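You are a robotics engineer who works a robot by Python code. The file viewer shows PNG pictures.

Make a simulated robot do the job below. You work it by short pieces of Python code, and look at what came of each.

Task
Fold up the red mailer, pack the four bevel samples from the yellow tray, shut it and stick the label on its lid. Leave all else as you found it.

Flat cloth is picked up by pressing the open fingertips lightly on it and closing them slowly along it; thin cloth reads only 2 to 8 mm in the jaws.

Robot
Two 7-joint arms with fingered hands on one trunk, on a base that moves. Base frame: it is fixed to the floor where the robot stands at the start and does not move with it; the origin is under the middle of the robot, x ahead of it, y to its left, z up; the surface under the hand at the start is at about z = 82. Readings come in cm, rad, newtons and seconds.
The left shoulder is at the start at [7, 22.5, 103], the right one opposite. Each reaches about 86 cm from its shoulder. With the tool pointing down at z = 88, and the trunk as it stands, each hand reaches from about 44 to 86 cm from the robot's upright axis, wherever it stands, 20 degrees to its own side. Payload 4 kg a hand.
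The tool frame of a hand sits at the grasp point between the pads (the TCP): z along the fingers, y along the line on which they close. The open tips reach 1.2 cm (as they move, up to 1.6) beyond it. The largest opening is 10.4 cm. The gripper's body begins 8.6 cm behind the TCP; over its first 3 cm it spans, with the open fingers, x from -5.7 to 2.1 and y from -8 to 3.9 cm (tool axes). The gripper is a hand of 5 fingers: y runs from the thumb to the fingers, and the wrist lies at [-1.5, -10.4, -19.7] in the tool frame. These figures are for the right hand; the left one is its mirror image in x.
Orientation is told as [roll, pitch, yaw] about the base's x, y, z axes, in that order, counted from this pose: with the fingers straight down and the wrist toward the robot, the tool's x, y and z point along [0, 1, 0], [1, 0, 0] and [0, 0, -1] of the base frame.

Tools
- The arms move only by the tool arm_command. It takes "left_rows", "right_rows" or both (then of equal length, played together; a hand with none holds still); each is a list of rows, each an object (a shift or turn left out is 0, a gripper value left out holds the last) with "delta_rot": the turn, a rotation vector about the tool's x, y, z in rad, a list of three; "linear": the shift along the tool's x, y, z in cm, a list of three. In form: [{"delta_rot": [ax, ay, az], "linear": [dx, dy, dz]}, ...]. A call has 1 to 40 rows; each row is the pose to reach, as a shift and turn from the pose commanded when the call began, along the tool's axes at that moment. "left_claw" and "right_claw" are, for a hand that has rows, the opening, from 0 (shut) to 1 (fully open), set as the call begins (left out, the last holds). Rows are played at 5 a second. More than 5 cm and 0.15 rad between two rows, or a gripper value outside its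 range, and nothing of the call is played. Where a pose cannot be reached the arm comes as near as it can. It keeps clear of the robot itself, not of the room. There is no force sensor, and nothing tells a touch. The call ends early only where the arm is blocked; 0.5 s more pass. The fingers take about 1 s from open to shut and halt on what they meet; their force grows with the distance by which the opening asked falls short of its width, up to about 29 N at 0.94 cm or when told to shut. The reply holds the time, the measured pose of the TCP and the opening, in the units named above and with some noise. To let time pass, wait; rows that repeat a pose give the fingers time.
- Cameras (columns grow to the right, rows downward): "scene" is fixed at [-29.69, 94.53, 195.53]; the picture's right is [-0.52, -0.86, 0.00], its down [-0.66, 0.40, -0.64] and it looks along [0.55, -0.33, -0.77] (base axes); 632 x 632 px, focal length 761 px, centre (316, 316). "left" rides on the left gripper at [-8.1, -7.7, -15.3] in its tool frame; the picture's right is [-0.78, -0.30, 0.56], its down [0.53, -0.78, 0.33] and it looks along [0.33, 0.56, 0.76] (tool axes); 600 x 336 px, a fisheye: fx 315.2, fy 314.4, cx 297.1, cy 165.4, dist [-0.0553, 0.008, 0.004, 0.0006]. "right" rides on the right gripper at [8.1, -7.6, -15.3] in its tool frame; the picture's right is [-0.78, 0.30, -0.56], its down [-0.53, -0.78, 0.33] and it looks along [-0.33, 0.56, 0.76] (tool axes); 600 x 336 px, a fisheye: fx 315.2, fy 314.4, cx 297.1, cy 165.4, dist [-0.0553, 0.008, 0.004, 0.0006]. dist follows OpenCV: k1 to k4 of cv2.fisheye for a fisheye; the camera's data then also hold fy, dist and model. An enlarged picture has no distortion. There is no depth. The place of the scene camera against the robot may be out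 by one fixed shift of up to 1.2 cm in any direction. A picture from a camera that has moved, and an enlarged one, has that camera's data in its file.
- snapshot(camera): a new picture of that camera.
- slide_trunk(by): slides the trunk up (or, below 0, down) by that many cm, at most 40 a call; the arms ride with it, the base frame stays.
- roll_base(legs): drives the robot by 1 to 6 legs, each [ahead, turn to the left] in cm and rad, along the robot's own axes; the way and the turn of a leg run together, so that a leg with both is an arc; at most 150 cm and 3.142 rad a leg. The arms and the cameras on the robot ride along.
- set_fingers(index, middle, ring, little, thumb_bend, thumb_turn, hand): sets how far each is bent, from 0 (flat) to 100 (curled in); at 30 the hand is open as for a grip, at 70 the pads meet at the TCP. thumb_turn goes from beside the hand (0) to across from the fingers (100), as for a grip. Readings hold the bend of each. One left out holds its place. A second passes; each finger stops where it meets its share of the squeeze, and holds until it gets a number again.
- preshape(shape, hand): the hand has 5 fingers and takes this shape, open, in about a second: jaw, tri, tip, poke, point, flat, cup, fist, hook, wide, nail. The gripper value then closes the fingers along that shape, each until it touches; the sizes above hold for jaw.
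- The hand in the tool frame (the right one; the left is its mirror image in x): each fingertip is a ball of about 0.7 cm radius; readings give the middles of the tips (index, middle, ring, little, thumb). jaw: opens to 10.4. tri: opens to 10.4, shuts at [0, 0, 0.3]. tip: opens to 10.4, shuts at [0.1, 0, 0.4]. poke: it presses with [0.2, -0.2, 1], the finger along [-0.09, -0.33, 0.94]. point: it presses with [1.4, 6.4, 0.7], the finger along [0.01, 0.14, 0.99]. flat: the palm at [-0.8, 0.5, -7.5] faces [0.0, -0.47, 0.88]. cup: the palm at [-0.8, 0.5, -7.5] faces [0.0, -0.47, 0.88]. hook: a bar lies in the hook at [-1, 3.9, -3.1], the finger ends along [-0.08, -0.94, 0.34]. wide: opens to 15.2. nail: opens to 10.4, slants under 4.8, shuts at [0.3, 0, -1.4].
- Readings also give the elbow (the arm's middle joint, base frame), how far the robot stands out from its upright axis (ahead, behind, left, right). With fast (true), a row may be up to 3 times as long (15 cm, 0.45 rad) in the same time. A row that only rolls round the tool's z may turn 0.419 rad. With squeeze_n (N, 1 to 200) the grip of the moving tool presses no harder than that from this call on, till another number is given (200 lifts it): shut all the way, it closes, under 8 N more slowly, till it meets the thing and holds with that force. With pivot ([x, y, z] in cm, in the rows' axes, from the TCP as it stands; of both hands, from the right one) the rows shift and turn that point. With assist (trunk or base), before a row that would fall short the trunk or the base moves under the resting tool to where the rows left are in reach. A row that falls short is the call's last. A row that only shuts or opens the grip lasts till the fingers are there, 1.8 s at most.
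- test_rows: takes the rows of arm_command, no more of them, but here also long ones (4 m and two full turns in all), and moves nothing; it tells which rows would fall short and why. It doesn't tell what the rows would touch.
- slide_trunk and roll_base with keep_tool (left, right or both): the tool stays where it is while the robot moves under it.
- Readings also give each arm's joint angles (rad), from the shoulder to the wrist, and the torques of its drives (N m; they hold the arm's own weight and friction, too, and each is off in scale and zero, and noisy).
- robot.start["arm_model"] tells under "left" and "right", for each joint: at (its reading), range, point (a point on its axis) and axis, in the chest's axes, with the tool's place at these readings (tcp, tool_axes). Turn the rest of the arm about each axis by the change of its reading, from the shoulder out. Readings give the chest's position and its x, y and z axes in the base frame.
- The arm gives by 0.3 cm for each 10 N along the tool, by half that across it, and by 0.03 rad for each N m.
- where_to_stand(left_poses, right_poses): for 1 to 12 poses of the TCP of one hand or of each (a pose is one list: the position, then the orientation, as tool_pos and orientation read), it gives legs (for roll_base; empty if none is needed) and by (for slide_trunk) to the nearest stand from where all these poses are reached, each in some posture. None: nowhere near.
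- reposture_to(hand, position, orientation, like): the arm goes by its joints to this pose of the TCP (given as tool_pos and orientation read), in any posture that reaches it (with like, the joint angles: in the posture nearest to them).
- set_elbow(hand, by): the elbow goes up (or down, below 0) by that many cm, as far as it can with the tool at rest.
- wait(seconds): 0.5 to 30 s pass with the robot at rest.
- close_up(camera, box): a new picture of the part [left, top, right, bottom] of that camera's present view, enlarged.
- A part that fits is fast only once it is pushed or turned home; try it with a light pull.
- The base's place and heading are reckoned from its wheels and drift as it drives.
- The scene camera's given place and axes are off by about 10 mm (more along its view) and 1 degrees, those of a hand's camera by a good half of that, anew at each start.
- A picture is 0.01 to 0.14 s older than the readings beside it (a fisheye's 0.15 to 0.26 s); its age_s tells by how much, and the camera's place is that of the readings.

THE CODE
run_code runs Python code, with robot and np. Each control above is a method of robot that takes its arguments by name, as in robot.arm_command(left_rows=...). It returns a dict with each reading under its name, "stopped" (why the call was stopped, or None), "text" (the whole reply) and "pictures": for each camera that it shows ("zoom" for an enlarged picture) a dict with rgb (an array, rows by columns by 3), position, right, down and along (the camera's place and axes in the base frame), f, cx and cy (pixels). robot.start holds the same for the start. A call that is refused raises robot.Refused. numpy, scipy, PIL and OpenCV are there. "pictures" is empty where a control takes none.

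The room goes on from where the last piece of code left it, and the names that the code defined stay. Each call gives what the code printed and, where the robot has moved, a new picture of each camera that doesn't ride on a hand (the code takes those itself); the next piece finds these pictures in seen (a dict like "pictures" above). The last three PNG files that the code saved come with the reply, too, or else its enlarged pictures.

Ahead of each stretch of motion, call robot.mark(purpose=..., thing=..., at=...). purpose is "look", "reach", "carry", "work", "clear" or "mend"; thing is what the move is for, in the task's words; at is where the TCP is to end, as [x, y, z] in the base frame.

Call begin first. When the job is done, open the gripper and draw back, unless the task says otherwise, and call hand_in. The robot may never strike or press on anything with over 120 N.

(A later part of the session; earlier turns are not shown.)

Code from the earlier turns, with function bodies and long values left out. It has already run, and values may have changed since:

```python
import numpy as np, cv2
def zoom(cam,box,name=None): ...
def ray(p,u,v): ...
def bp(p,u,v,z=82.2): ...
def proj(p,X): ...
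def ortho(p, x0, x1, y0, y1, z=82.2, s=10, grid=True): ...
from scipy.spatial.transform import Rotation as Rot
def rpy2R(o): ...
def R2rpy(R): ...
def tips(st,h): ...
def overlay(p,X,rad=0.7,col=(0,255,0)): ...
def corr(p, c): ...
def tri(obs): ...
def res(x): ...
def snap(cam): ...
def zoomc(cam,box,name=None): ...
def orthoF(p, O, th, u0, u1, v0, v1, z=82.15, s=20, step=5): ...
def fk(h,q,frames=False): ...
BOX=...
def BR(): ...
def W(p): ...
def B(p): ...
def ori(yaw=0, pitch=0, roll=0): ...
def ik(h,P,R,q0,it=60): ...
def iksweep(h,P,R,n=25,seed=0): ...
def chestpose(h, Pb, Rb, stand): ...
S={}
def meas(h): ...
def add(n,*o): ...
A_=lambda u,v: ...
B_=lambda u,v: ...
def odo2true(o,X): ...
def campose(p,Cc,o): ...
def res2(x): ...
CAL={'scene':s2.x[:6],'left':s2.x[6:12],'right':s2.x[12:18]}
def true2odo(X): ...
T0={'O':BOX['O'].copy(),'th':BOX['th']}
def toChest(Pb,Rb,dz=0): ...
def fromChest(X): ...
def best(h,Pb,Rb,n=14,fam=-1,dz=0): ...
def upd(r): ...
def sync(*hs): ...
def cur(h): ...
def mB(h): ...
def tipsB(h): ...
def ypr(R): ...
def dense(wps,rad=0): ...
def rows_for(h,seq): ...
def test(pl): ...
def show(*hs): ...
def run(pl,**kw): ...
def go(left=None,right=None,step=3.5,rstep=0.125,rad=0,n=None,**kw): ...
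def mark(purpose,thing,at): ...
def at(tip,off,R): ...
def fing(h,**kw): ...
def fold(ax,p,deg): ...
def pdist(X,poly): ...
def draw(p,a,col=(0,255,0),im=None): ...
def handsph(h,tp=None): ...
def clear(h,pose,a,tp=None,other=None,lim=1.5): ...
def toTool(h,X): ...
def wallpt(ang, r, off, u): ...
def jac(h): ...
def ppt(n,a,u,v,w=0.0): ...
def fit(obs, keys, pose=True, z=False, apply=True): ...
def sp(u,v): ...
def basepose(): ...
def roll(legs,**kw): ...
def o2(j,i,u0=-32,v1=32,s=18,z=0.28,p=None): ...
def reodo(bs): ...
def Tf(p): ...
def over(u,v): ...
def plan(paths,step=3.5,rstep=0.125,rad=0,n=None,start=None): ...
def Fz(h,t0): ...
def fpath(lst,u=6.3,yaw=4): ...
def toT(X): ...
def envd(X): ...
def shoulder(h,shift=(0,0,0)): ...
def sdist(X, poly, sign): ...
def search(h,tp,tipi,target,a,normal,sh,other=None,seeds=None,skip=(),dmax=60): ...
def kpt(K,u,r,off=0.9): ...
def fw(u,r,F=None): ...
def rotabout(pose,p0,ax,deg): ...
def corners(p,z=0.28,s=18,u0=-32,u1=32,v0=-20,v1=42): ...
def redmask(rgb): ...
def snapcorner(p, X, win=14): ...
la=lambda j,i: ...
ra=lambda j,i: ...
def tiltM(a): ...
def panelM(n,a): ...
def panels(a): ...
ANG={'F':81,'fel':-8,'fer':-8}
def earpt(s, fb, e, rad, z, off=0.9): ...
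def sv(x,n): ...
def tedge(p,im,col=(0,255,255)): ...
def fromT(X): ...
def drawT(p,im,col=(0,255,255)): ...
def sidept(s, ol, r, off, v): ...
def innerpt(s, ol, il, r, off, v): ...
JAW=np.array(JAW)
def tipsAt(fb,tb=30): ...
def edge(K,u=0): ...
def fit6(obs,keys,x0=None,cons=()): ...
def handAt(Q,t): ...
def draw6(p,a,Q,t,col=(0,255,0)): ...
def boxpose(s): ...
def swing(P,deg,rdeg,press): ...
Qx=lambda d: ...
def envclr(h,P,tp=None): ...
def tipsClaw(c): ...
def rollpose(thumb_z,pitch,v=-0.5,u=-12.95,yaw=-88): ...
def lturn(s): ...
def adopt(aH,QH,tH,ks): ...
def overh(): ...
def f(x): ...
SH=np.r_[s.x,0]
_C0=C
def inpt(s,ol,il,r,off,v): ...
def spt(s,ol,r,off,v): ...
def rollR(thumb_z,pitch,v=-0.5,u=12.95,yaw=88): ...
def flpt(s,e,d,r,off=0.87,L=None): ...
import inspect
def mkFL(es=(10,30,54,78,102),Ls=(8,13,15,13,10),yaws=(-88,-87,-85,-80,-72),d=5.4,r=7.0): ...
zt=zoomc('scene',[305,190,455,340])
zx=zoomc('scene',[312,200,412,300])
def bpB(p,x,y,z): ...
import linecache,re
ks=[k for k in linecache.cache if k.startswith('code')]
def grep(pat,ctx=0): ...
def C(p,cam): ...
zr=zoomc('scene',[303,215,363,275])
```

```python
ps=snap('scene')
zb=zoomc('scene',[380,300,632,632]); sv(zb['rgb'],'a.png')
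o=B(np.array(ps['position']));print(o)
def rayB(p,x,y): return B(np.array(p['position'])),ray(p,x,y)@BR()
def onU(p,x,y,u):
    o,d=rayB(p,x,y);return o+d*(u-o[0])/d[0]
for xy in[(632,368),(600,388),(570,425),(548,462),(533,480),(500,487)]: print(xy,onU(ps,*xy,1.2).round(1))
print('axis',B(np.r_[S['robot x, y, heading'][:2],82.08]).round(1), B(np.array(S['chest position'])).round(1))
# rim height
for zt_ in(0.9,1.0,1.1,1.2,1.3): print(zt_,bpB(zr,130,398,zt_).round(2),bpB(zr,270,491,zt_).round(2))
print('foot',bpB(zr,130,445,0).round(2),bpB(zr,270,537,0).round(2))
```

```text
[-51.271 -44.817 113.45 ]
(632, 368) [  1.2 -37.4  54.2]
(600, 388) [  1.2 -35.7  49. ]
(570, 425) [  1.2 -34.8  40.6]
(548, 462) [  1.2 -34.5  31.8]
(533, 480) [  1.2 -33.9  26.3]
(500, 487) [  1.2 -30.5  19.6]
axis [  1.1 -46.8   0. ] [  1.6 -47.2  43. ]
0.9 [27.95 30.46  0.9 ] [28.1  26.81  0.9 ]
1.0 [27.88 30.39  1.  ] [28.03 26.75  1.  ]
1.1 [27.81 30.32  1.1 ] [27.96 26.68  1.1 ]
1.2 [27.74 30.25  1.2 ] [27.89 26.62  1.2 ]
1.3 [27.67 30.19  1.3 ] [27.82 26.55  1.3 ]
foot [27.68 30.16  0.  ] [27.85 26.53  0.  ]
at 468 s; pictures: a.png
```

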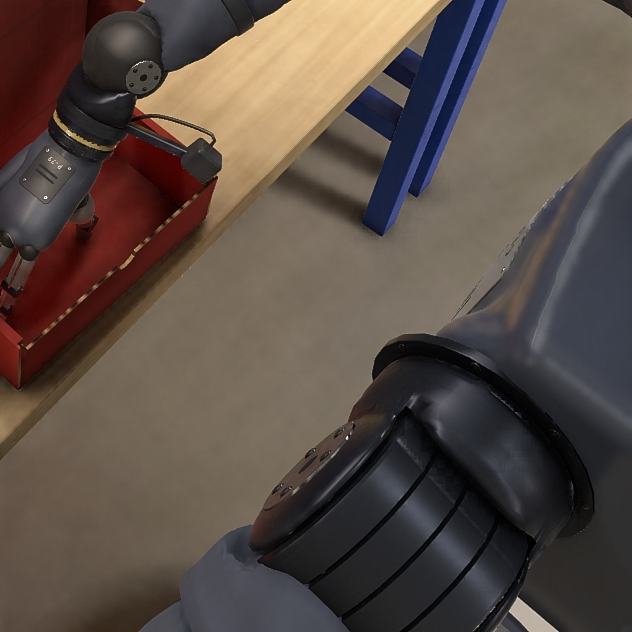

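```python
print(robot.start['pictures'].keys())
p0=robot.start['pictures']['scene']; sv(p0['rgb'],'a.png')
zT=1.25
SM={}
cs={'X':[(zr,175,316),(zr,368,116),(zr,514,183),(zr,325,390)],'K':[(zx,314,398),(zx,413,265),(zx,510,304),(zx,413,439)],'Y':[(zx,358,111),(zx,425,63),(zx,580,161),(zx,515,213)]}
for n,c in cs.items():
    P=np.array([bpB(p,x,y,zT)[:2] for p,x,y in c])
    if n=='Y': a0,a1=P[3],P[0];al=(P[0]-P[3]+P[1]-P[2])/2
    else: a0,a1=P[1],P[0];al=(P[0]-P[1]+P[3]-P[2])/2
    al/=np.linalg.norm(al);nb=P[2:].mean(0)-P[:2].mean(0) if n!='Y' else P[1:3].mean(0)-P[[0,3]].mean(0)
    nb-=al*(nb@al);nb/=np.linalg.norm(nb)
    SM[n]=((a0+a1)/2+nb*1.9,np.degrees(np.arctan2(-al[0],al[1])));print(n,P.round(2).tolist(),SM[n])
P=np.array([bpB(zt,x,y,zT)[:2] for x,y in [(418,252),(436,211),(563,247)]]);al=P[1]-P[2];al/=np.linalg.norm(al);nb=np.array([al[1],-al[0]])
SM['V']=(P[0]-al*3.5+nb*1.85,np.degrees(np.arctan2(-al[0],al[1])));print(SM['V'])
def poseB(P,R): return [float(v) for v in np.r_[W(P),R2rpy(BR()@R)]]
ps_=[poseB(np.r_[SM[n][0],1.4],ori(SM[n][1],0,0)) for n in 'XKYV']+[poseB(np.array([5.3,-3.6,1.4]),ori(90,0,0)),poseB(np.array([-7.7,-0.3,1.4]),ori(0,0,0)),poseB(np.array([-7.7,-4,11]),ori(0,0,0))]
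print(robot.where_to_stand(right_poses=ps_)['text'])
```

```text
dict_keys(['scene', 'right', 'left'])
X [[29.93, 31.17], [36.72, 32.38], [37.41, 29.02], [30.57, 27.71]] (array([33.671, 29.906]), np.float64(100.50256909548094))
K [[32.35, 21.62], [39.12, 23.38], [40.04, 19.96], [33.28, 18.2]] (array([36.216, 20.659]), np.float64(104.58336104002811))
Y [[43.29, 29.56], [46.69, 29.54], [46.81, 22.7], [43.36, 22.61]] (array([45.226, 26.109]), np.float64(0.7842865418022048))
(array([44.438, 15.469]), np.float64(22.9988874916007))
legs: [[0.0, -0.785], [21.21, 0.0], [0.0, 1.047]]
by: -10.0
at 470 s; pictures: scene, a.png
```

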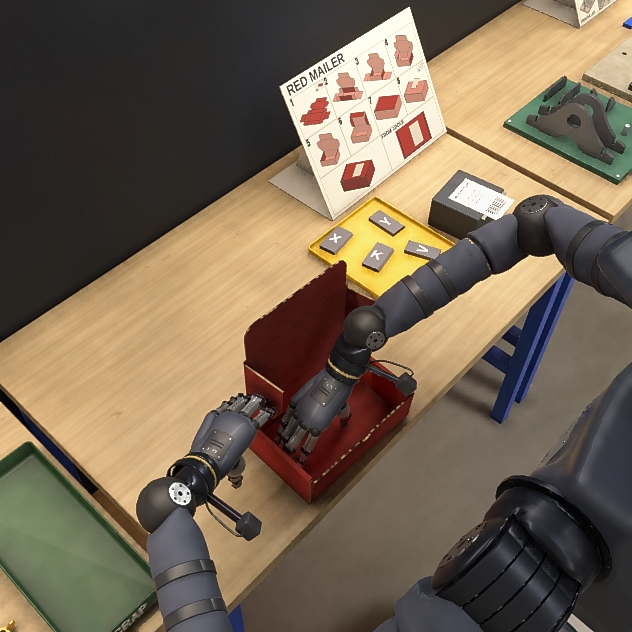

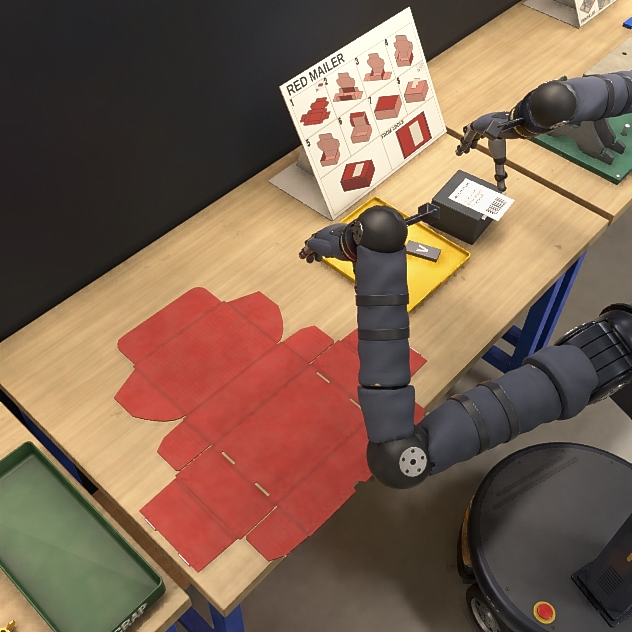

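```python
q0=corr(p0,CAL['scene'])
for zb_ in(20,25,30): print(zb_,[bp(q0,x,y,zb_).round(1).tolist() for x,y in[(573,578),(610,615),(478,500),(540,447),(600,453)]])
def shiftpose(P,R,d,dpsi):
    # pose as seen if the robot moved by d (box frame) and turned dpsi about its axis
    ax=B(np.r_[S['robot x, y, heading'][:2],82.08]);Rz=Rot.from_euler('z',-dpsi,degrees=True).as_matrix()
    return ax+Rz@(P-ax-d),Rz@R
PS={n:(np.r_[SM[n][0],1.4],ori(SM[n][1],0,0)) for n in 'XKYV'}
PS.update(pX=(np.array([5.3,1,1.4]),ori(90,0,0)),pK=(np.array([5.3,-3.6,1.4]),ori(90,0,0)),uK=(np.array([8,-4.5,11]),ori(90,0,0)),pY=(np.array([-7.7,-0.3,1.4]),ori(0,0,0)),uY=(np.array([-7.7,-2,11]),ori(0,0,0)),vY=(np.array([14,-6,11]),ori(10,0,0)),vY2=(np.array([24,-3,11]),ori(10,0,0)))
for d,dpsi in[((0,15,-10),0),((0,17,-5),0),((0,19,0),0),((-2,13,-8),15),((-1,10,-10),25)]:
    out={}
    for n,(P,R) in PS.items():
        o=best('right',*shiftpose(P,R,np.array(d,float),dpsi),n=6,fam=-1);out[n]=(round(float(o[0][0]),2),round(float(o[0][1][3]),2)) if o else None
    print(d,dpsi,out)
```

```text
20 [[-4.8, 5.9, 20.0], [-15.5, 4.5, 20.0], [22.0, 13.0, 20.0], [25.7, -10.6, 20.0], [16.5, -23.1, 20.0]]
25 [[-5.5, 8.4, 25.0], [-15.9, 7.0, 25.0], [20.5, 15.3, 25.0], [24.2, -7.7, 25.0], [15.2, -19.8, 25.0]]
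30 [[-6.2, 10.9, 30.0], [-16.3, 9.6, 30.0], [19.0, 17.6, 30.0], [22.6, -4.7, 30.0], [13.9, -16.5, 30.0]]
(0, 15, -10) 0 {'X': (0.38, 0.49), 'K': (0.47, 1.14), 'Y': (0.96, 1.55), 'V': (0.7, 1.81), 'pX': (0.28, 2.24), 'pK': (0.13, 2.38), 'uK': None, 'pY': (0.08, 2.08), 'uY': (0.02, 2.18), 'vY': None, 'vY2': None}
(0, 17, -5) 0 {'X': (0.47, 0.6), 'K': (0.57, 1.17), 'Y': (0.95, 1.56), 'V': (0.71, 1.8), 'pX': (0.3, 2.22), 'pK': (0.17, 2.35), 'uK': None, 'pY': (0.21, 2.03), 'uY': (0.02, 2.18), 'vY': None, 'vY2': None}
(0, 19, 0) 0 {'X': (0.56, 0.63), 'K': (0.67, 1.17), 'Y': (0.97, 1.54), 'V': (0.75, 1.76), 'pX': (0.35, 2.17), 'pK': (0.24, 2.28), 'uK': None, 'pY': (0.29, 1.96), 'uY': (0.14, 2.15), 'vY': None, 'vY2': None}
(-2, 13, -8) 15 {'X': (0.45, 0.69), 'K': (0.59, 1.2), 'Y': (0.95, 1.57), 'V': (0.73, 1.78), 'pX': (0.16, 2.36), 'pK': (0.03, 2.49), 'uK': None, 'pY': (0.2, 2.24), 'uY': (0.02, 2.37), 'vY': None, 'vY2': None}
(-1, 10, -10) 25 {'X': (0.45, 0.72), 'K': (0.55, 1.21), 'Y': (0.8, 1.57), 'V': (0.61, 1.77), 'pX': (0.11, 2.41), 'pK': None, 'uK': None, 'pY': (0.15, 2.32), 'uY': (0.02, 2.42), 'vY': None, 'vY2': None}
at 470 s; pictures: none, as the robot has not moved
```

```python
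for rl in(-6,6): print(rl,(ori(90,0,rl)@np.array([-1.5,-10.4,-19.7])).round(1))
for rl in(0,-4,-7):
  for v in(1.5,2.2):
    print(rl,v,clear('right',(np.array([-2.0,v,1.2]),ori(90,0,rl)),ANG,tp=JAW,lim=1.3))
pl1=plan({'left':[(np.array([-22.5,-0.5,12.5]),ori(-75,24,0))],'right':[(np.array([-2.9,-1.0,0.8]),ori(90,0,0))]},n=3)
st={h:pl1[h][-1] for h in pl1}
pl2=plan({'left':[(np.array([-25,-3,14]),ori(-72,22,0))],'right':[(np.array([-2.5,2.0,0.8]),ori(90,0,-5)),(np.array([-2.0,13.0,0.8]),ori(90,0,-5))]},n=9,start=st)
plP={h:pl1[h]+pl2[h] for h in pl1}
print([P[0].round(1).tolist() for P in plP['right']])
print(test(plP)[:200])
```

```text
-6 [10.4 -0.6 19.7]
6 [10.4  3.6 19.4]
0 1.5 [('base', 'middleT', -0.3), ('K', 'little', 1.1), ('L', 'wrist', -0.9), ('T', 'wrist', -0.7), ('fr', 'wrist', -0.4), ('table', 'middleT', 0.1)]
0 2.2 [('base', 'middleT', -0.3), ('K', 'little', 0.4), ('L', 'wrist', -1.6), ('T', 'wrist', -1.3), ('fr', 'wrist', -0.8), ('table', 'middleT', 0.1)]
-4 1.5 [('base', 'indexT', -0.2), ('L', 'wrist', 0.5), ('T', 'wrist', 0.6), ('fr', 'wrist', 0.3), ('table', 'indexT', 0.2)]
-4 2.2 [('base', 'indexT', -0.2), ('K', 'littleT', 0.7), ('L', 'wrist', -0.2), ('T', 'wrist', -0.1), ('fr', 'wrist', -0.0), ('table', 'indexT', 0.2)]
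-7 1.5 [('base', 'indexT', -0.3), ('L', 'palm', 1.3), ('fr', 'wrist', 0.9), ('table', 'indexT', 0.1)]
-7 2.2 [('base', 'indexT', -0.3), ('K', 'littleT', 0.8), ('L', 'palm', 0.6), ('T', 'wrist', 0.9), ('fr', 'wrist', 0.5), ('table', 'indexT', 0.1)]
[[-3.0, -1.3, 0.2], [-2.9, -1.2, 0.5], [-2.9, -1.0, 0.8], [-2.8, -0.3, 0.8], [-2.6, 1.1, 0.8], [-2.5, 3.1, 0.8], [-2.4, 5.0, 0.8], [-2.3, 7.0, 0.8], [-2.2, 8.9, 0.8], [-2.1, 10.9, 0.8], [-2.0, 12.3, 0.8], [-2.0, 13.0, 0.8]]
every row is in reach
left fingertips at the last pose, as now bent (base frame): [[20.9, 75.1, 98.1], [22.3, 75.8, 98.1], [23.7, 76.7, 98.5], [24.5, 78.5, 100.1], [15.3, 84.5, 93.8]]
right fingertips
at 472 s; pictures: scene
```

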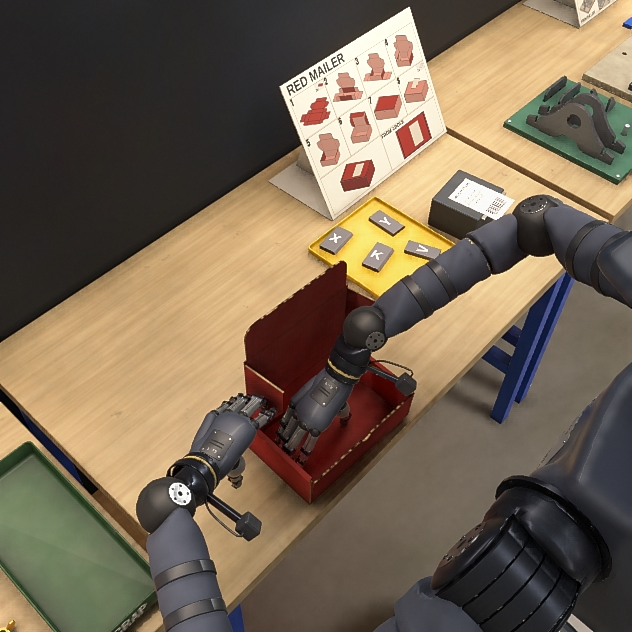

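```python
pl2=plan({'left':[(np.array([-25,-3,14]),ori(-72,22,0))],'right':[(np.array([-2.5,2.0,0.85]),ori(90,0,-7)),(np.array([-2.0,13.5,0.85]),ori(90,0,-7))]},n=9,start=st)
plP={h:pl1[h]+pl2[h] for h in pl1}
mark('work','red mailer (slide it deeper onto the table, nearer the tray)',plP['right'][-1][0])
r=run(plP)
show()
SMW={n:(W(np.r_[SM[n][0],0]),SM[n][1]+np.degrees(BOX['th'])) for n in SM}
BOX_old=dict(BOX)
BOX['O']=W(np.array([0.5,10.8,0]))
z2=zoomc('scene',[160,200,440,480]); sv(draw(z2,ANG),'a.png')
pl_=snap('left'); sv(draw(pl_,ANG),'b.png')
```

```text
left TCP [-25.09  -2.98  14.1 ] ypr [-71.7  22.2   0.3] err [-0.09  0.02  0.1 ] [ 0.3 -0.1  0.3] open 10.17 bend [31.0, 30.0, 30.0, 30.0, 30.0, 97.0]
   q [0.056, 1.154, -0.195, 1.859, 2.053, -1.004, -1.187] tau [8.0, 10.78, 6.4, 3.47, 0.84, 0.47, 0.09] elbow [-51. -37.  29.]
   tips [[-19.71, -1.86, 16.01], [-20.07, -0.17, 16.01], [-20.64, 1.35, 16.35], [-22.15, 2.48, 18.02], [-30.26, -4.65, 11.71]]
right TCP [-2.34 13.26  1.13] ypr [90.3  0.5 -7.1] err [-0.34 -0.24  0.28] [0.1 0.5 0.4] open 10.17 bend [31.0, 31.0, 30.0, 34.0, 29.0, 97.0]
   q [1.19, 0.159, -1.616, 0.904, -1.258, 0.777, 2.0] tau [17.03, -0.08, 3.48, 0.09, -0.37, -0.26, 0.06] elbow [ 28. -10.  31.]
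   tips [[-8.02, 12.66, 0.83], [-8.2, 14.36, 1.0], [-8.37, 15.9, 1.53], [-7.78, 17.26, 3.42], [3.68, 13.3, 0.91]]
at 476 s; pictures: scene, a.png, b.png
```

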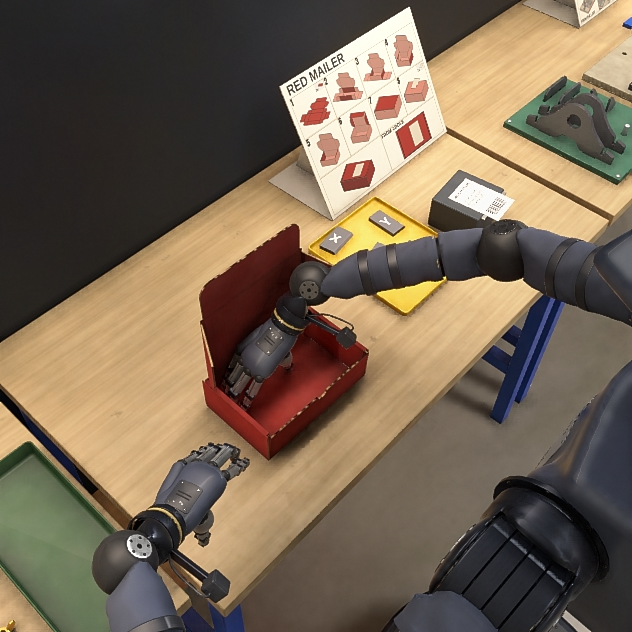

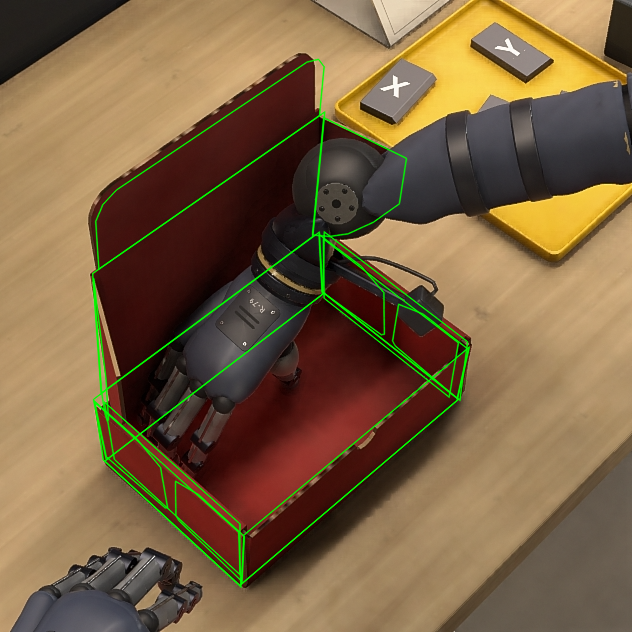

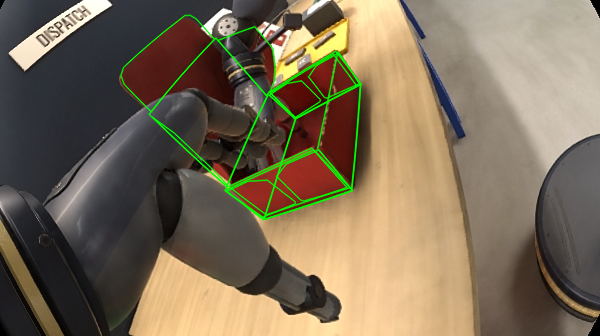

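```python
z4=zoomc('scene',[240,325,390,475]); sv(z4['rgb'],'a.png')
z5=zoomc('scene',[170,290,290,410]); sv(z5['rgb'],'b.png')
```

```text
at 476 s; pictures: a.png, b.png
```

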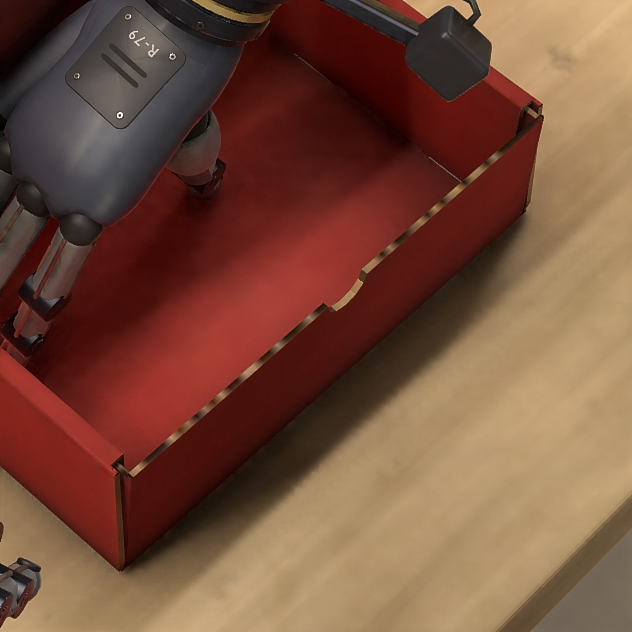

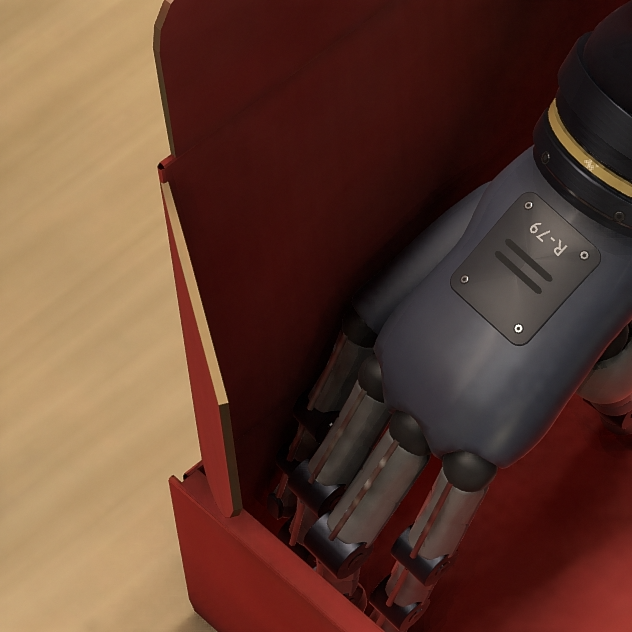

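```python
obs=[(z4,'ol',-12.03,-7.8,-0.14,119,570),(z4,'ol',-19.75,-7.8,-0.14,118,472),(z4,'F',11.85,-15.2,-0.14,543,116),(z4,'F',-11.85,-15.2,-0.14,133,476),(z4,'F',11.85,-7.65,-0.14,526,210),
(z5,'ol',-19.75,7.8,-0.14,170,478),(z5,'ol',-12.03,7.8,-0.14,193,608),
(z5,'fl',-11.05,29.6,0,165,182),(z5,'fl',-17.6,27.25,0,224,403),(z5,'fl',-17.6,21.85,0,237,513),(z5,'L',-11.1,30.2,0,163,165)]
fit(obs,['L','fl','F'])
print('box in T0',toT(np.zeros((1,3))).round(2), np.degrees(BOX['th']-T0['th']))
def smB(n): return B(SMW[n][0])[:2],SMW[n][1]-np.degrees(BOX['th'])
print({n:smB(n) for n in SMW})
AX=lambda: B(np.r_[S['robot x, y, heading'][:2],82.08])
print('axis',AX().round(1),np.degrees(S['robot x, y, heading'][2]-BOX['th']))
show()
PS={n:(np.r_[smB(n)[0],1.4],ori(smB(n)[1],0,0)) for n in 'XKYV'}
PS.update(pX=(np.array([5.3,1,1.4]),ori(90,0,0)),pK=(np.array([5.3,-3.6,1.4]),ori(90,0,0)),pL=(np.array([-4.3,-3.6,1.4]),ori(90,0,0)),uK=(np.array([5,-4.5,10.5]),ori(90,0,0)),vK=(np.array([15,-5,10.5]),ori(90,0,0)),vY=(np.array([25,-4,10.5]),ori(70,0,0)))
for d in[(0,16,-5),(0,17,-3),(0,15,-8)]:
  for fam in(-1,1):
    out={}
    for n,(P,R) in PS.items():
        o=best('right',*shiftpose(P,R,np.array(d,float),0),n=6,fam=fam);out[n]=(round(float(o[0][0]),2),round(float(o[0][1][3]),2)) if o else None
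    print(d,fam,out)
```

```text
shift [ 0.115 -0.137  0.   ] turn 1.46 {'L': 7.2, 'fl': 62.1, 'F': 86.2} res [0.18 0.08 0.02 0.05 0.36 0.08 0.1  0.11 0.07 0.24 0.1 ]
box in T0 [[4.87 6.6  0.  ]] 0.844183355676894
{'X': (array([33.531, 18.393]), np.float64(99.0439851928045)), 'K': (array([35.84 ,  9.083]), np.float64(103.12477713735167)), 'Y': (array([44.986, 14.302]), np.float64(-0.6742973608742417)), 'V': (array([43.928,  3.686]), np.float64(21.540303588924257))}
axis [ -1.  -57.4   0. ] -2.301784180439021
left TCP [-26.05 -12.99  14.1 ] ypr [-73.1  22.2   0.3] err [-0.09  0.02  0.1 ] [ 0.3 -0.1  0.3] open 10.17 bend [31.0, 30.0, 30.0, 30.0, 30.0, 97.0]
   q [0.056, 1.154, -0.195, 1.859, 2.053, -1.004, -1.187] tau [8.0, 10.78, 6.4, 3.47, 0.84, 0.47, 0.09] elbow [-53. -46.  29.]
   tips [[-20.64, -12.0, 16.01], [-20.96, -10.3, 16.01], [-21.49, -8.77, 16.35], [-22.97, -7.61, 18.02], [-31.26, -14.52, 11.71]]
right TCP [-2.89  2.67  1.13] ypr [88.8  0.5 -7.1] err [-0.35 -0.23  0.28] [0.1 0.5 0.4] open 10.17 bend [31.0, 31.0, 30.0, 34.0, 29.0, 97.0]
   q [1.19, 0.159, -1.616, 0.904, -1.258, 0.777, 2.0] tau [17.03, -0.08, 3.48, 0.09, -0.37, -0.26, 0.06] elbow [ 27. -21.  31.]
   tips [[-8.59, 2.21, 0.83], [-8.72, 3.91, 1.0], [-8.85, 5.46, 1.53], [-8.23, 6.81, 3.42], [3.12, 2.56, 0.91]]
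(0, 16, -5) -1 {'X': (0.4, 0.44), 'K': (0.55, 1.11), 'Y': (1.0, 1.51), 'V': (0.75, 1.76), 'pX': (0.68, 1.83), 'pK': (0.52, 2.0), 'pL': (0.62, 1.89), 'uK': (0.37, 2.14), 'vK': (0.33, 2.18), 'vY': (0.33, 2.18)}
(0, 16, -5) 1 {'X': (0.4, 0.44), 'K': (0.48, 1.11), 'Y': (0.16, 1.51), 'V': (0.25, 1.76), 'pX': (0.48, 1.83), 'pK': (0.26, 2.0), 'pL': None, 'uK': (0.18, 2.14), 'vK': (0.33, 2.18), 'vY': (0.22, 2.18)}
(0, 17, -3) -1 {'X': (0.46, 0.5), 'K': (0.59, 1.12), 'Y': (1.0, 1.52), 'V': (0.76, 1.75), 'pX': (0.68, 1.83), 'pK': (0.52, 1.99), 'pL': (0.63, 1.89), 'uK': (0.35, 2.16), 'vK': (0.32, 2.19), 'vY': (0.32, 2.19)}
(0, 17, -3) 1 {'X': (0.46, 0.5), 'K': (0.52, 1.12), 'Y': (0.15, 1.52), 'V': (0.2, 1.75), 'pX': (0.47, 1.83), 'pK': (0.22, 1.99), 'pL': None, 'uK': (0.16, 2.16), 'vK': (0.32, 2.19), 'vY': (0.2, 2.19)}
(0, 15, -8) -1 {'X': (0.36, 0.4), 'K': (0.49, 1.1), 'Y': (0.99, 1.52), 'V': (0.74, 1.78), 'pX': (0.67, 1.84), 'pK': (0.5, 2.01), 'pL': (0.61, 1.9), 'uK': (0.39, 2.13), 'vK': (0.35, 2.16), 'vY': (0.35, 2.17)}
(0, 15, -8) 1 {'X': (0.36, 0.4), 'K': (0.43, 1.1), 'Y': (0.02, 1.52), 'V': (0.19, 1.78), 'pX': (0.51, 1.84), 'pK': (0.29, 2.01), 'pL': (0.1, 1.9), 'uK': (0.19, 2.13), 'vK': (0.35, 2.16), 'vY': (0.26, 2.17)}
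at 476 s; pictures: none, as the robot has not moved
```

```python
ANG['fr']=59
wOut=[(np.array([-2.6,1.0,3.0]),ori(89,0,-5)),(np.array([-2.0,-3.0,10.8]),ori(90,0,0)),(np.array([8,-6.5,12.]),ori(90,0,0)),(np.array([27,-9.5,12.]),ori(95,5,0))]
plO=plan({'right':wOut},rad=3,step=3.8)
for P in plO['right']: print(P[0].round(1),clear('right',P,ANG,tp=JAW,other=(mB('left'),JAW),lim=1.5))
print(test(plO)[:100])
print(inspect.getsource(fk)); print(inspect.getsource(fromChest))
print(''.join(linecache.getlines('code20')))
```

```text
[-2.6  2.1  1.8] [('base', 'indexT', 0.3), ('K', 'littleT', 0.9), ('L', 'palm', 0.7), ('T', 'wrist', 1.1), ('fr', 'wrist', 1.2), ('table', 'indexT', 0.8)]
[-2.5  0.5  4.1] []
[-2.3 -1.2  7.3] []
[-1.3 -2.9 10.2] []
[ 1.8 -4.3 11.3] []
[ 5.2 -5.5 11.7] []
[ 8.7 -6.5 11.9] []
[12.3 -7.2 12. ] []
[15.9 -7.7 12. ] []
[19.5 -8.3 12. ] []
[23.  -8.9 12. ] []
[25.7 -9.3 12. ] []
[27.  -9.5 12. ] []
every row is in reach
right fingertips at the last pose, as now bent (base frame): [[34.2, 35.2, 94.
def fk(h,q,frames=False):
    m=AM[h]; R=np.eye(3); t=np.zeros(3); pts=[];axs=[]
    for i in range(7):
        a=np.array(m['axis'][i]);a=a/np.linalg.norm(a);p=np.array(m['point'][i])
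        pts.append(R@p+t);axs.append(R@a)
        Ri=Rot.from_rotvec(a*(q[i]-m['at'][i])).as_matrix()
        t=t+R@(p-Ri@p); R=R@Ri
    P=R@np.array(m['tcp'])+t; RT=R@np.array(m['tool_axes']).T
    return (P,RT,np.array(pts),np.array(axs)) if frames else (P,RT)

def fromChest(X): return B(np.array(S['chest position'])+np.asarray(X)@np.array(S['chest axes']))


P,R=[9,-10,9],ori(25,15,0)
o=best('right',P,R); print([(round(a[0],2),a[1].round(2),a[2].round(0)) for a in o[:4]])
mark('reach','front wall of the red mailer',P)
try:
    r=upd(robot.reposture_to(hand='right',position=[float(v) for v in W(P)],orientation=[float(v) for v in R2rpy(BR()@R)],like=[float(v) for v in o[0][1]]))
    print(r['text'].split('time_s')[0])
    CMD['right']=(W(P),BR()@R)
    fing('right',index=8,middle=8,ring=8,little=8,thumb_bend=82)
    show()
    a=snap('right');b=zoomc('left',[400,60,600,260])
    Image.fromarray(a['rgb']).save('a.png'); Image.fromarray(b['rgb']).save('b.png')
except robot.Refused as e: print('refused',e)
at 476 s; pictures: scene
```

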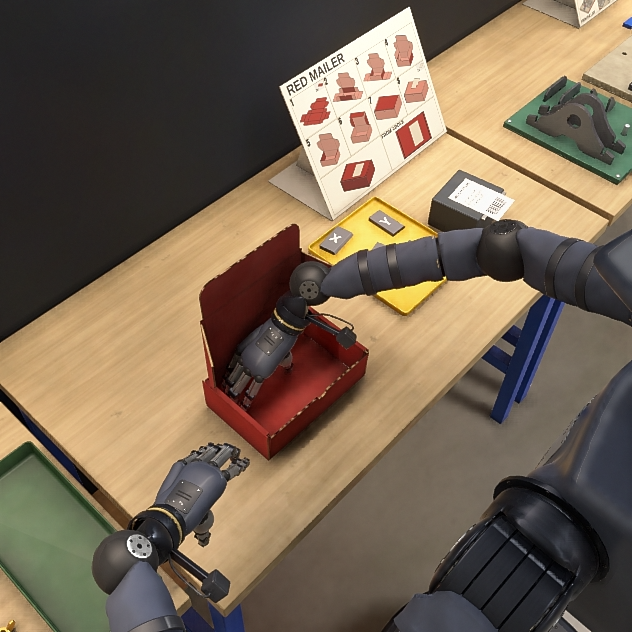

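```python
wOut[-1]=(np.array([24,-9.3,12.]),ori(95,3,0))
plO=plan({'right':wOut},rad=3,step=3.8)
mark('reach','bevel sample K in the yellow tray',np.r_[smB('K')[0],1.4])
r=run(plO)
show('right')
q0=np.array(S['right_joint angles'])
FW=18.5; hd=S['robot x, y, heading'][2]-BOX['th']; dF=FW*np.array([-np.sin(hd),np.cos(hd),0])
Pk=np.r_[smB('K')[0],9.0]-dF; Rk=ori(smB('K')[1],0,0)
o=best('right',Pk,Rk,fam=-1,n=20)
for m,q,e in o[:12:2]: print(round(m,2),q.round(2),e.round(0))
z2=zoomc('scene',[160,200,440,480]); sv(draw(z2,ANG),'a.png')
zt2=zoomc('scene',[305,190,475,330]); sv(zt2['rgb'],'b.png')
```

```text
right TCP [23.8  -9.65 12.02] ypr [94.9  3.   0.2] err [-0.2  -0.35  0.02] [-0.2  0.  -0.1] open 10.29 bend [31.0, 30.0, 30.0, 31.0, 30.0, 97.0]
   q [1.292, 1.004, -1.539, 1.59, -1.035, 1.117, 1.815] tau [15.06, 3.27, 7.91, 0.66, 0.6, -0.15, 0.12] elbow [ 49. -34.  38.]
   tips [[18.19, -10.74, 12.04], [17.77, -9.14, 11.95], [17.59, -7.47, 12.34], [17.83, -5.78, 14.19], [29.78, -9.15, 11.54]]
0.6 [ 1.12  1.03 -1.33  1.31  2.04 -1.41 -1.69] [ 50. -36.  35.]
0.56 [ 1.04  1.02 -1.21  1.31  1.98 -1.45 -1.67] [ 50. -36.  34.]
0.51 [ 0.96  1.   -1.07  1.31  1.92 -1.5  -1.65] [ 49. -36.  33.]
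0.46 [ 0.89  0.97 -0.94  1.31  1.85 -1.55 -1.64] [ 49. -36.  31.]
0.39 [ 0.8   0.92 -0.77  1.31  1.76 -1.62 -1.62] [ 48. -36.  29.]
0.36 [ 0.77  0.9  -0.71  1.31  1.73 -1.65 -1.61] [ 48. -36.  29.]
at 479 s; pictures: scene, a.png, b.png
```

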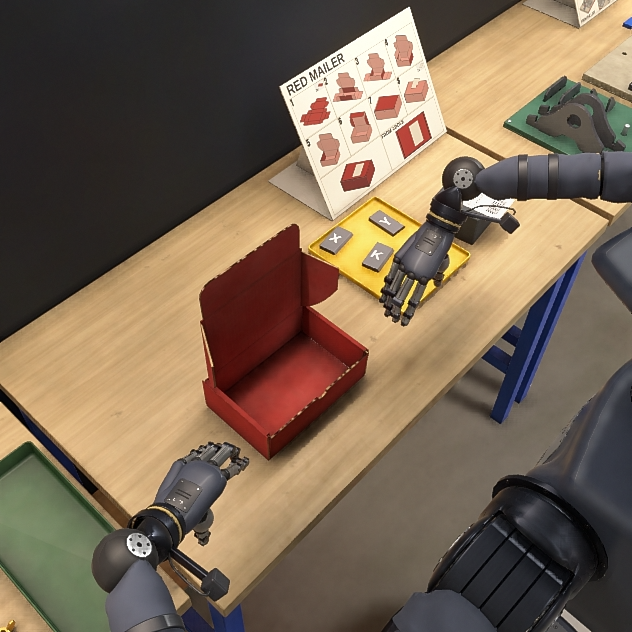

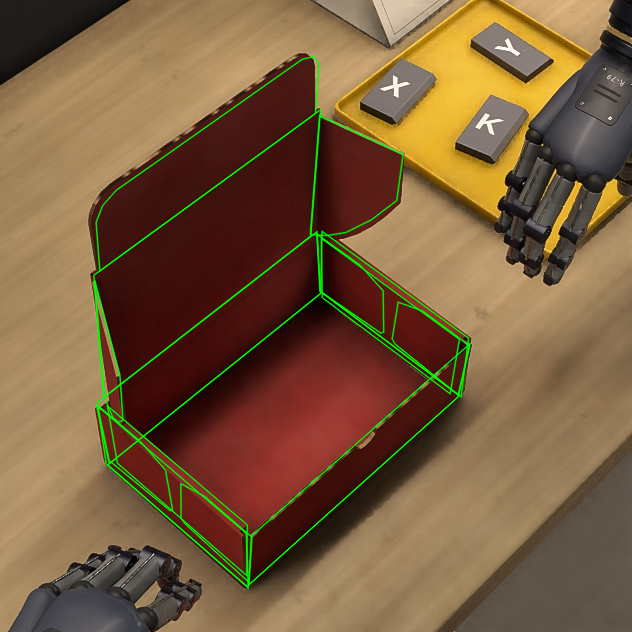

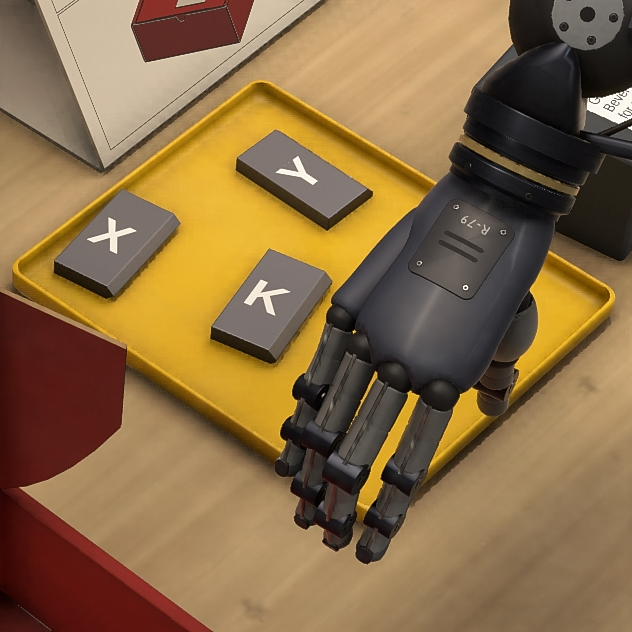

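```python
q1=o[0][1]
def fkB(h,q):
    P,R=fk(h,q);Ca=np.array(S['chest axes']).T
    return fromChest(P),BR().T@Ca@R
for t in np.linspace(0,1,11):
    Pq=fkB('right',q0+(q1-q0)*t);print(Pq[0].round(1),clear('right',Pq,ANG,tp=JAW,lim=6),envclr('right',Pq,JAW))
pr=snap('right');sv(pr['rgb'],'a.png')
```

```text
[23.8 -9.7 12.1] [] ('thumbT', 9.4)
[19.6 -4.  16.1] [('fr', 'littleT', 2.5)] ('thumbT', 11.0)
[19.3  2.6 20.5] [('L', 'ringT', 3.9), ('T', 'ringT', 3.7), ('fr', 'indexT', 2.2)] ('thumbT', 14.7)
[23.   8.8 23.3] [] ('thumbT', 16.6)
[29.3 12.9 23.4] [] ('thumbT', 11.3)
[35.9 14.  20.6] [] ('ringT', 5.9)
[40.8 11.9 16.1] [] ('ringT', 5.0)
[42.9  7.4 11.4] [] ('thumbT', 4.6)
[42.1  1.6  8.1] [('table', 'indexT', 5.1)] ('indexT', 2.5)
[39.1 -4.2  7.2] [('table', 'indexT', 4.6)] ('indexT', 2.0)
[35.1 -9.4  9. ] [] ('thumbT', 6.3)
at 479 s; pictures: a.png
```

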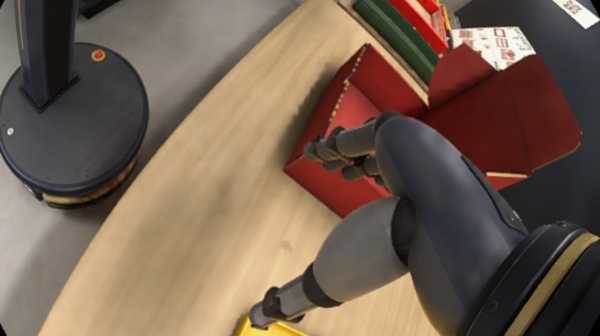

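```python
def shp(P,R,d=None): return (np.asarray(P,float)-(dF if d is None else d),R)
def gp(n,z): return (np.r_[smB(n)[0],z],ori(smB(n)[1],0,0))
def cyc(n,u,v,yw=90):
    g=[gp(n,8),gp(n,1.4),gp(n,7),(np.array([24,-3.5,10.5]),ori((smB(n)[1]+2*yw)/3,0,0)),(np.array([14,-5,10.5]),ori(yw,0,0)),(np.array([u,min(v,-3.5),10.]),ori(yw,0,0)),(np.array([u,v,1.4]),ori(yw,0,0))]
    return g+[g[5],g[4],(np.array([24,-3.5,10.5]),ori(yw,0,0))]
seq=cyc('K',-4.3,-3.6)+cyc('X',-4.3,1)+cyc('V',5.3,-3.6)+cyc('Y',5.3,1)
for a_,b_ in((0,20),(20,40)):
    s_=[shp(*P) for P in seq[a_:b_]]
    print(test({'right':s_})[:700]);print()
```

```text
every row is in reach
right fingertips at the last pose, as now bent (base frame): [[21.7, 35.4, 92.3], [23.2, 36.1, 92.2], [24.7, 36.6, 92.6], [26.3, 36.8, 94.5], [25.6, 24.4, 92.5]]

every row is in reach
right fingertips at the last pose, as now bent (base frame): [[21.7, 35.4, 92.3], [23.2, 36.1, 92.2], [24.7, 36.6, 92.6], [26.3, 36.8, 94.5], [25.6, 24.4, 92.5]]
at 479 s; pictures: scene
```

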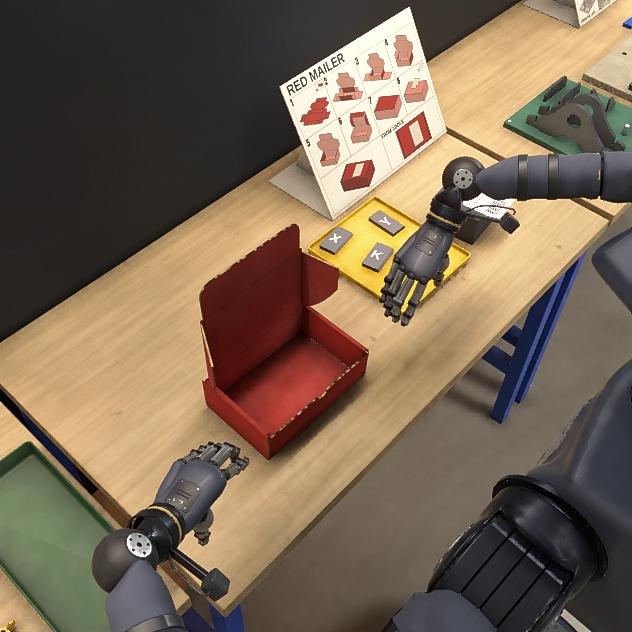

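```python
r=go(right=[(np.array([36.5,-10.5,9.5]),ori(smB('K')[1]-2.3,0,0))],step=3.8,right_claw=0.84)
roll([[18.0,0.04]])
show()
print('axis',AX().round(1),np.degrees(S['robot x, y, heading'][2]-BOX['th']))
pr=snap('right');pl_=snap('left');ps=snap('scene')
z2=zoomc('scene',[130,160,480,510])
im=draw(z2,ANG);sv(im,'a.png')
sv(draw(pr,ANG),'b.png');sv(draw(pl_,ANG),'c.png')
```

```text
[-16.89   42.98    0.254] [ 0.76  47.46   0.296]
left TCP [-27.75   4.65  14.  ] ypr [-70.7  22.1   0.2] err [-0.78  0.56  0.  ] [0.2 0.  0.4] open 10.17 bend [31.0, 30.0, 30.0, 30.0, 30.0, 97.0]
   q [0.059, 1.155, -0.195, 1.861, 2.053, -1.004, -1.183] tau [7.95, 10.54, 6.43, 3.02, 0.91, 0.24, 0.09] elbow [-53. -30.  29.]
   tips [[-22.38, 5.87, 15.9], [-22.77, 7.56, 15.9], [-23.36, 9.06, 16.23], [-24.89, 10.16, 17.91], [-32.89, 2.89, 11.62]]
right TCP [34.52  9.37  9.44] ypr [103.3  -0.2   0.1] err [-0.81  0.15 -0.06] [-0.1 -0.2  0.1] open 8.85 bend [36.0, 36.0, 36.0, 37.0, 36.0, 98.0]
   q [1.276, 1.101, -1.562, 1.367, -0.986, 1.323, 1.442] tau [12.88, 3.25, 7.15, -0.43, 0.78, 0.17, 0.04] elbow [ 51. -16.  38.]
   tips [[29.75, 7.53, 9.02], [29.25, 9.28, 9.0], [28.96, 10.85, 9.28], [28.7, 12.3, 11.03], [39.57, 10.47, 9.21]]
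axis [ -0.1 -39.2   0. ] 0.10463855911043553
at 483 s; pictures: scene, a.png, b.png, c.png
```

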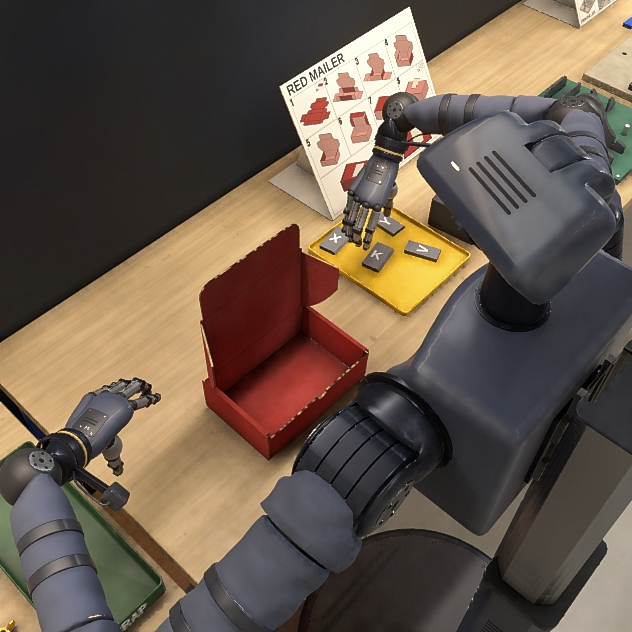

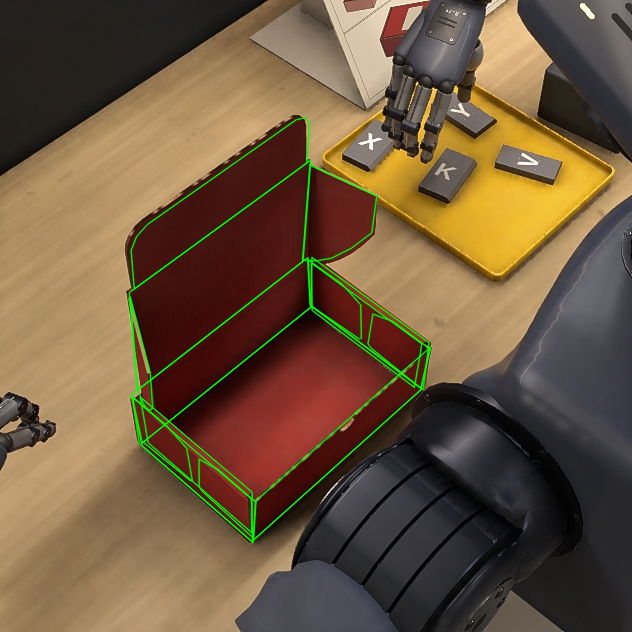

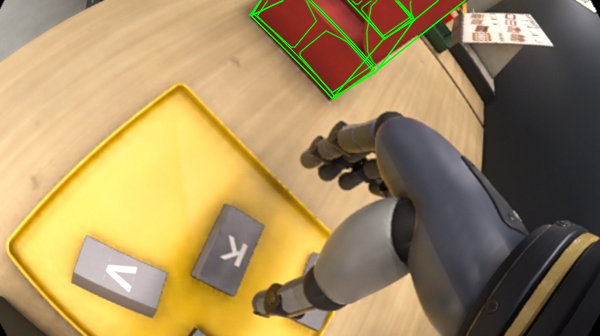

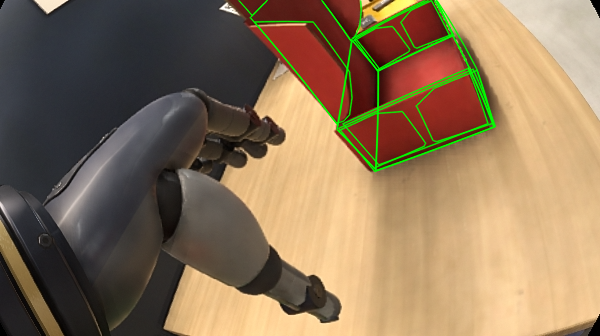

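```python
sync()
za=zoomc('right',[60,150,280,336]); sv(za['rgb'],'a.png')
zb=zoomc('left',[320,30,510,190]); sv(zb['rgb'],'b.png')
zc=zoomc('scene',[350,220,450,290]); sv(zc['rgb'],'c.png')
zd=zoomc('right',[230,0,400,120])
```

```text
at 483 s; pictures: a.png, b.png, c.png
```

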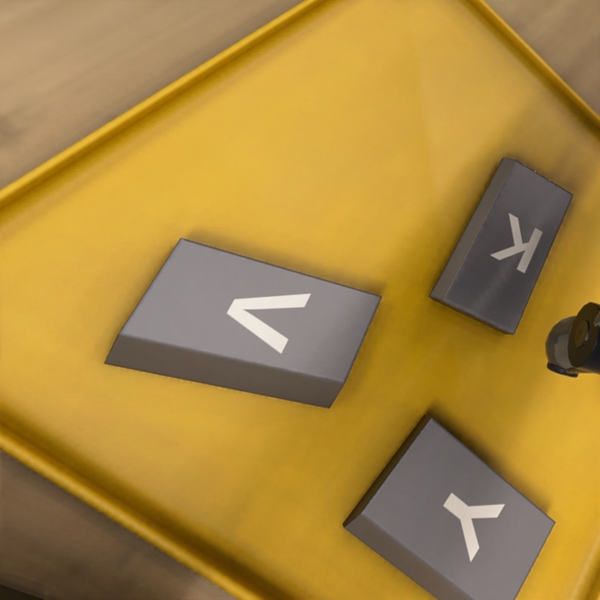

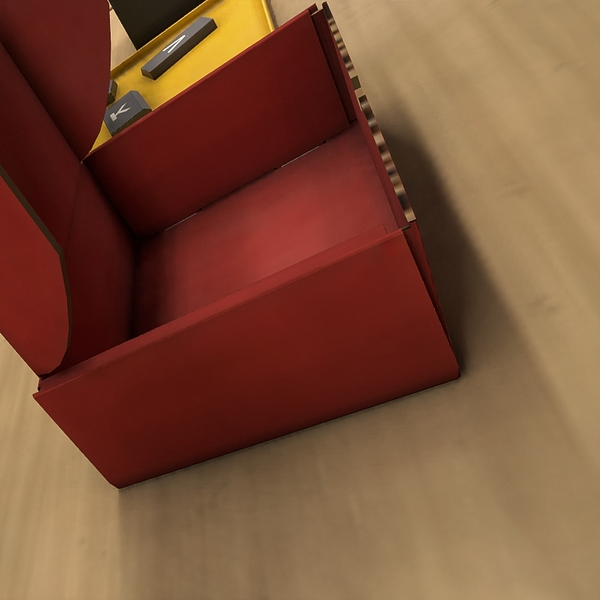

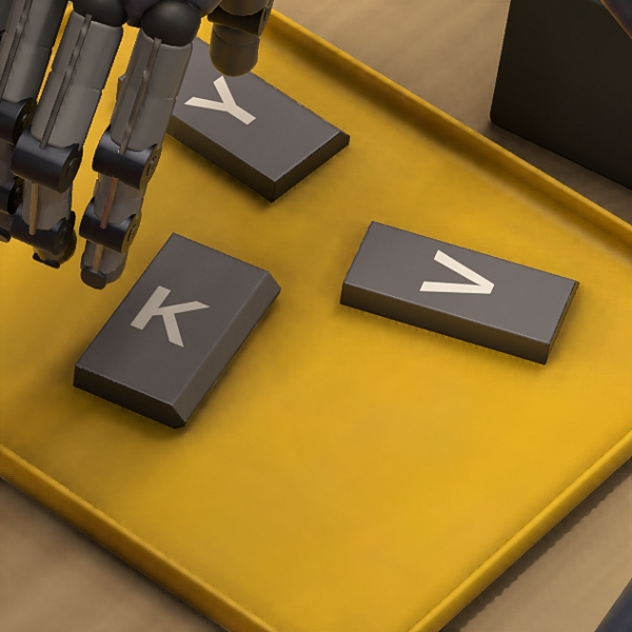

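```python
prs=[((548,341),(182,239)),((343,284),(381,297)),((373,222),(344,382)),((573,281),(119,335)),((173,234),(513,333)),((75,365),(573,195)),((174,406),(517,159)),((270,272),(444,300)),((274,181),(430,419))]
for z in(1.0,1.3,1.6):
    Ps=np.array([bpB(zc,*a,z)[:2] for a,b in prs]);Ph=np.array([bpB(za,*b,z)[:2] for a,b in prs])
    print(z,(Ph-Ps).mean(0).round(2),(Ph-Ps).std(0).round(2),'len',np.linalg.norm(Ps[0]-Ps[1]).round(2),np.linalg.norm(Ph[0]-Ph[1]).round(2),np.linalg.norm(Ps[4]-Ps[5]).round(2),np.linalg.norm(Ph[4]-Ph[5]).round(2))
print(np.c_[Ps,Ph].round(2))
for n,u,v,px,py in[('ol',-12.03,-7.8,460,376),('ol',-12.03,7.8,118,488),('ol',-19.75,7.8,33,396),('ol',-19.75,-7.8,403,230),('F',-11.85,-15.2,414,221),('F',11.85,-15.2,324,3)]:
    X=ppt(n,ANG,u,v,-0.14);print(X.round(2),(bpB(zb,px,py,X[2])-X).round(2))
sv(draw(zd,ANG),'a.png')
```

```text
1.0 [-0.45 -0.19] [0.08 0.05] len 6.92 6.93 6.91 6.89
1.3 [-0.16 -0.08] [0.09 0.06] len 6.9 6.85 6.89 6.81
1.6 [0.14 0.04] [0.12 0.08] len 6.88 6.76 6.87 6.72
[[43.2  -0.33 43.14 -0.21]
 [40.61  6.04 40.79  6.13]
 [43.51  7.12 43.56  7.15]
 [45.93  0.72 45.99  0.82]
 [38.51 11.5  38.74 11.41]
 [31.81  9.95 32.18  9.96]
 [32.64  6.52 32.81  6.66]
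 [39.38  8.1  39.47  8.15]
 [42.73 10.68 42.88 10.58]]
[-12.17  -7.8    0.33] [0.05 0.74 0.  ]
[-12.17   7.8    0.33] [0.21 0.46 0.  ]
[-12.05   7.8    8.05] [-0.19  0.47  0.  ]
[-12.05  -7.8    8.05] [-0.37  0.64  0.  ]
[-11.73  -8.29   7.85] [-0.17  0.74  0.  ]
[11.97 -8.29  7.48] [0.53 0.48 0.  ]
at 483 s; pictures: a.png
```

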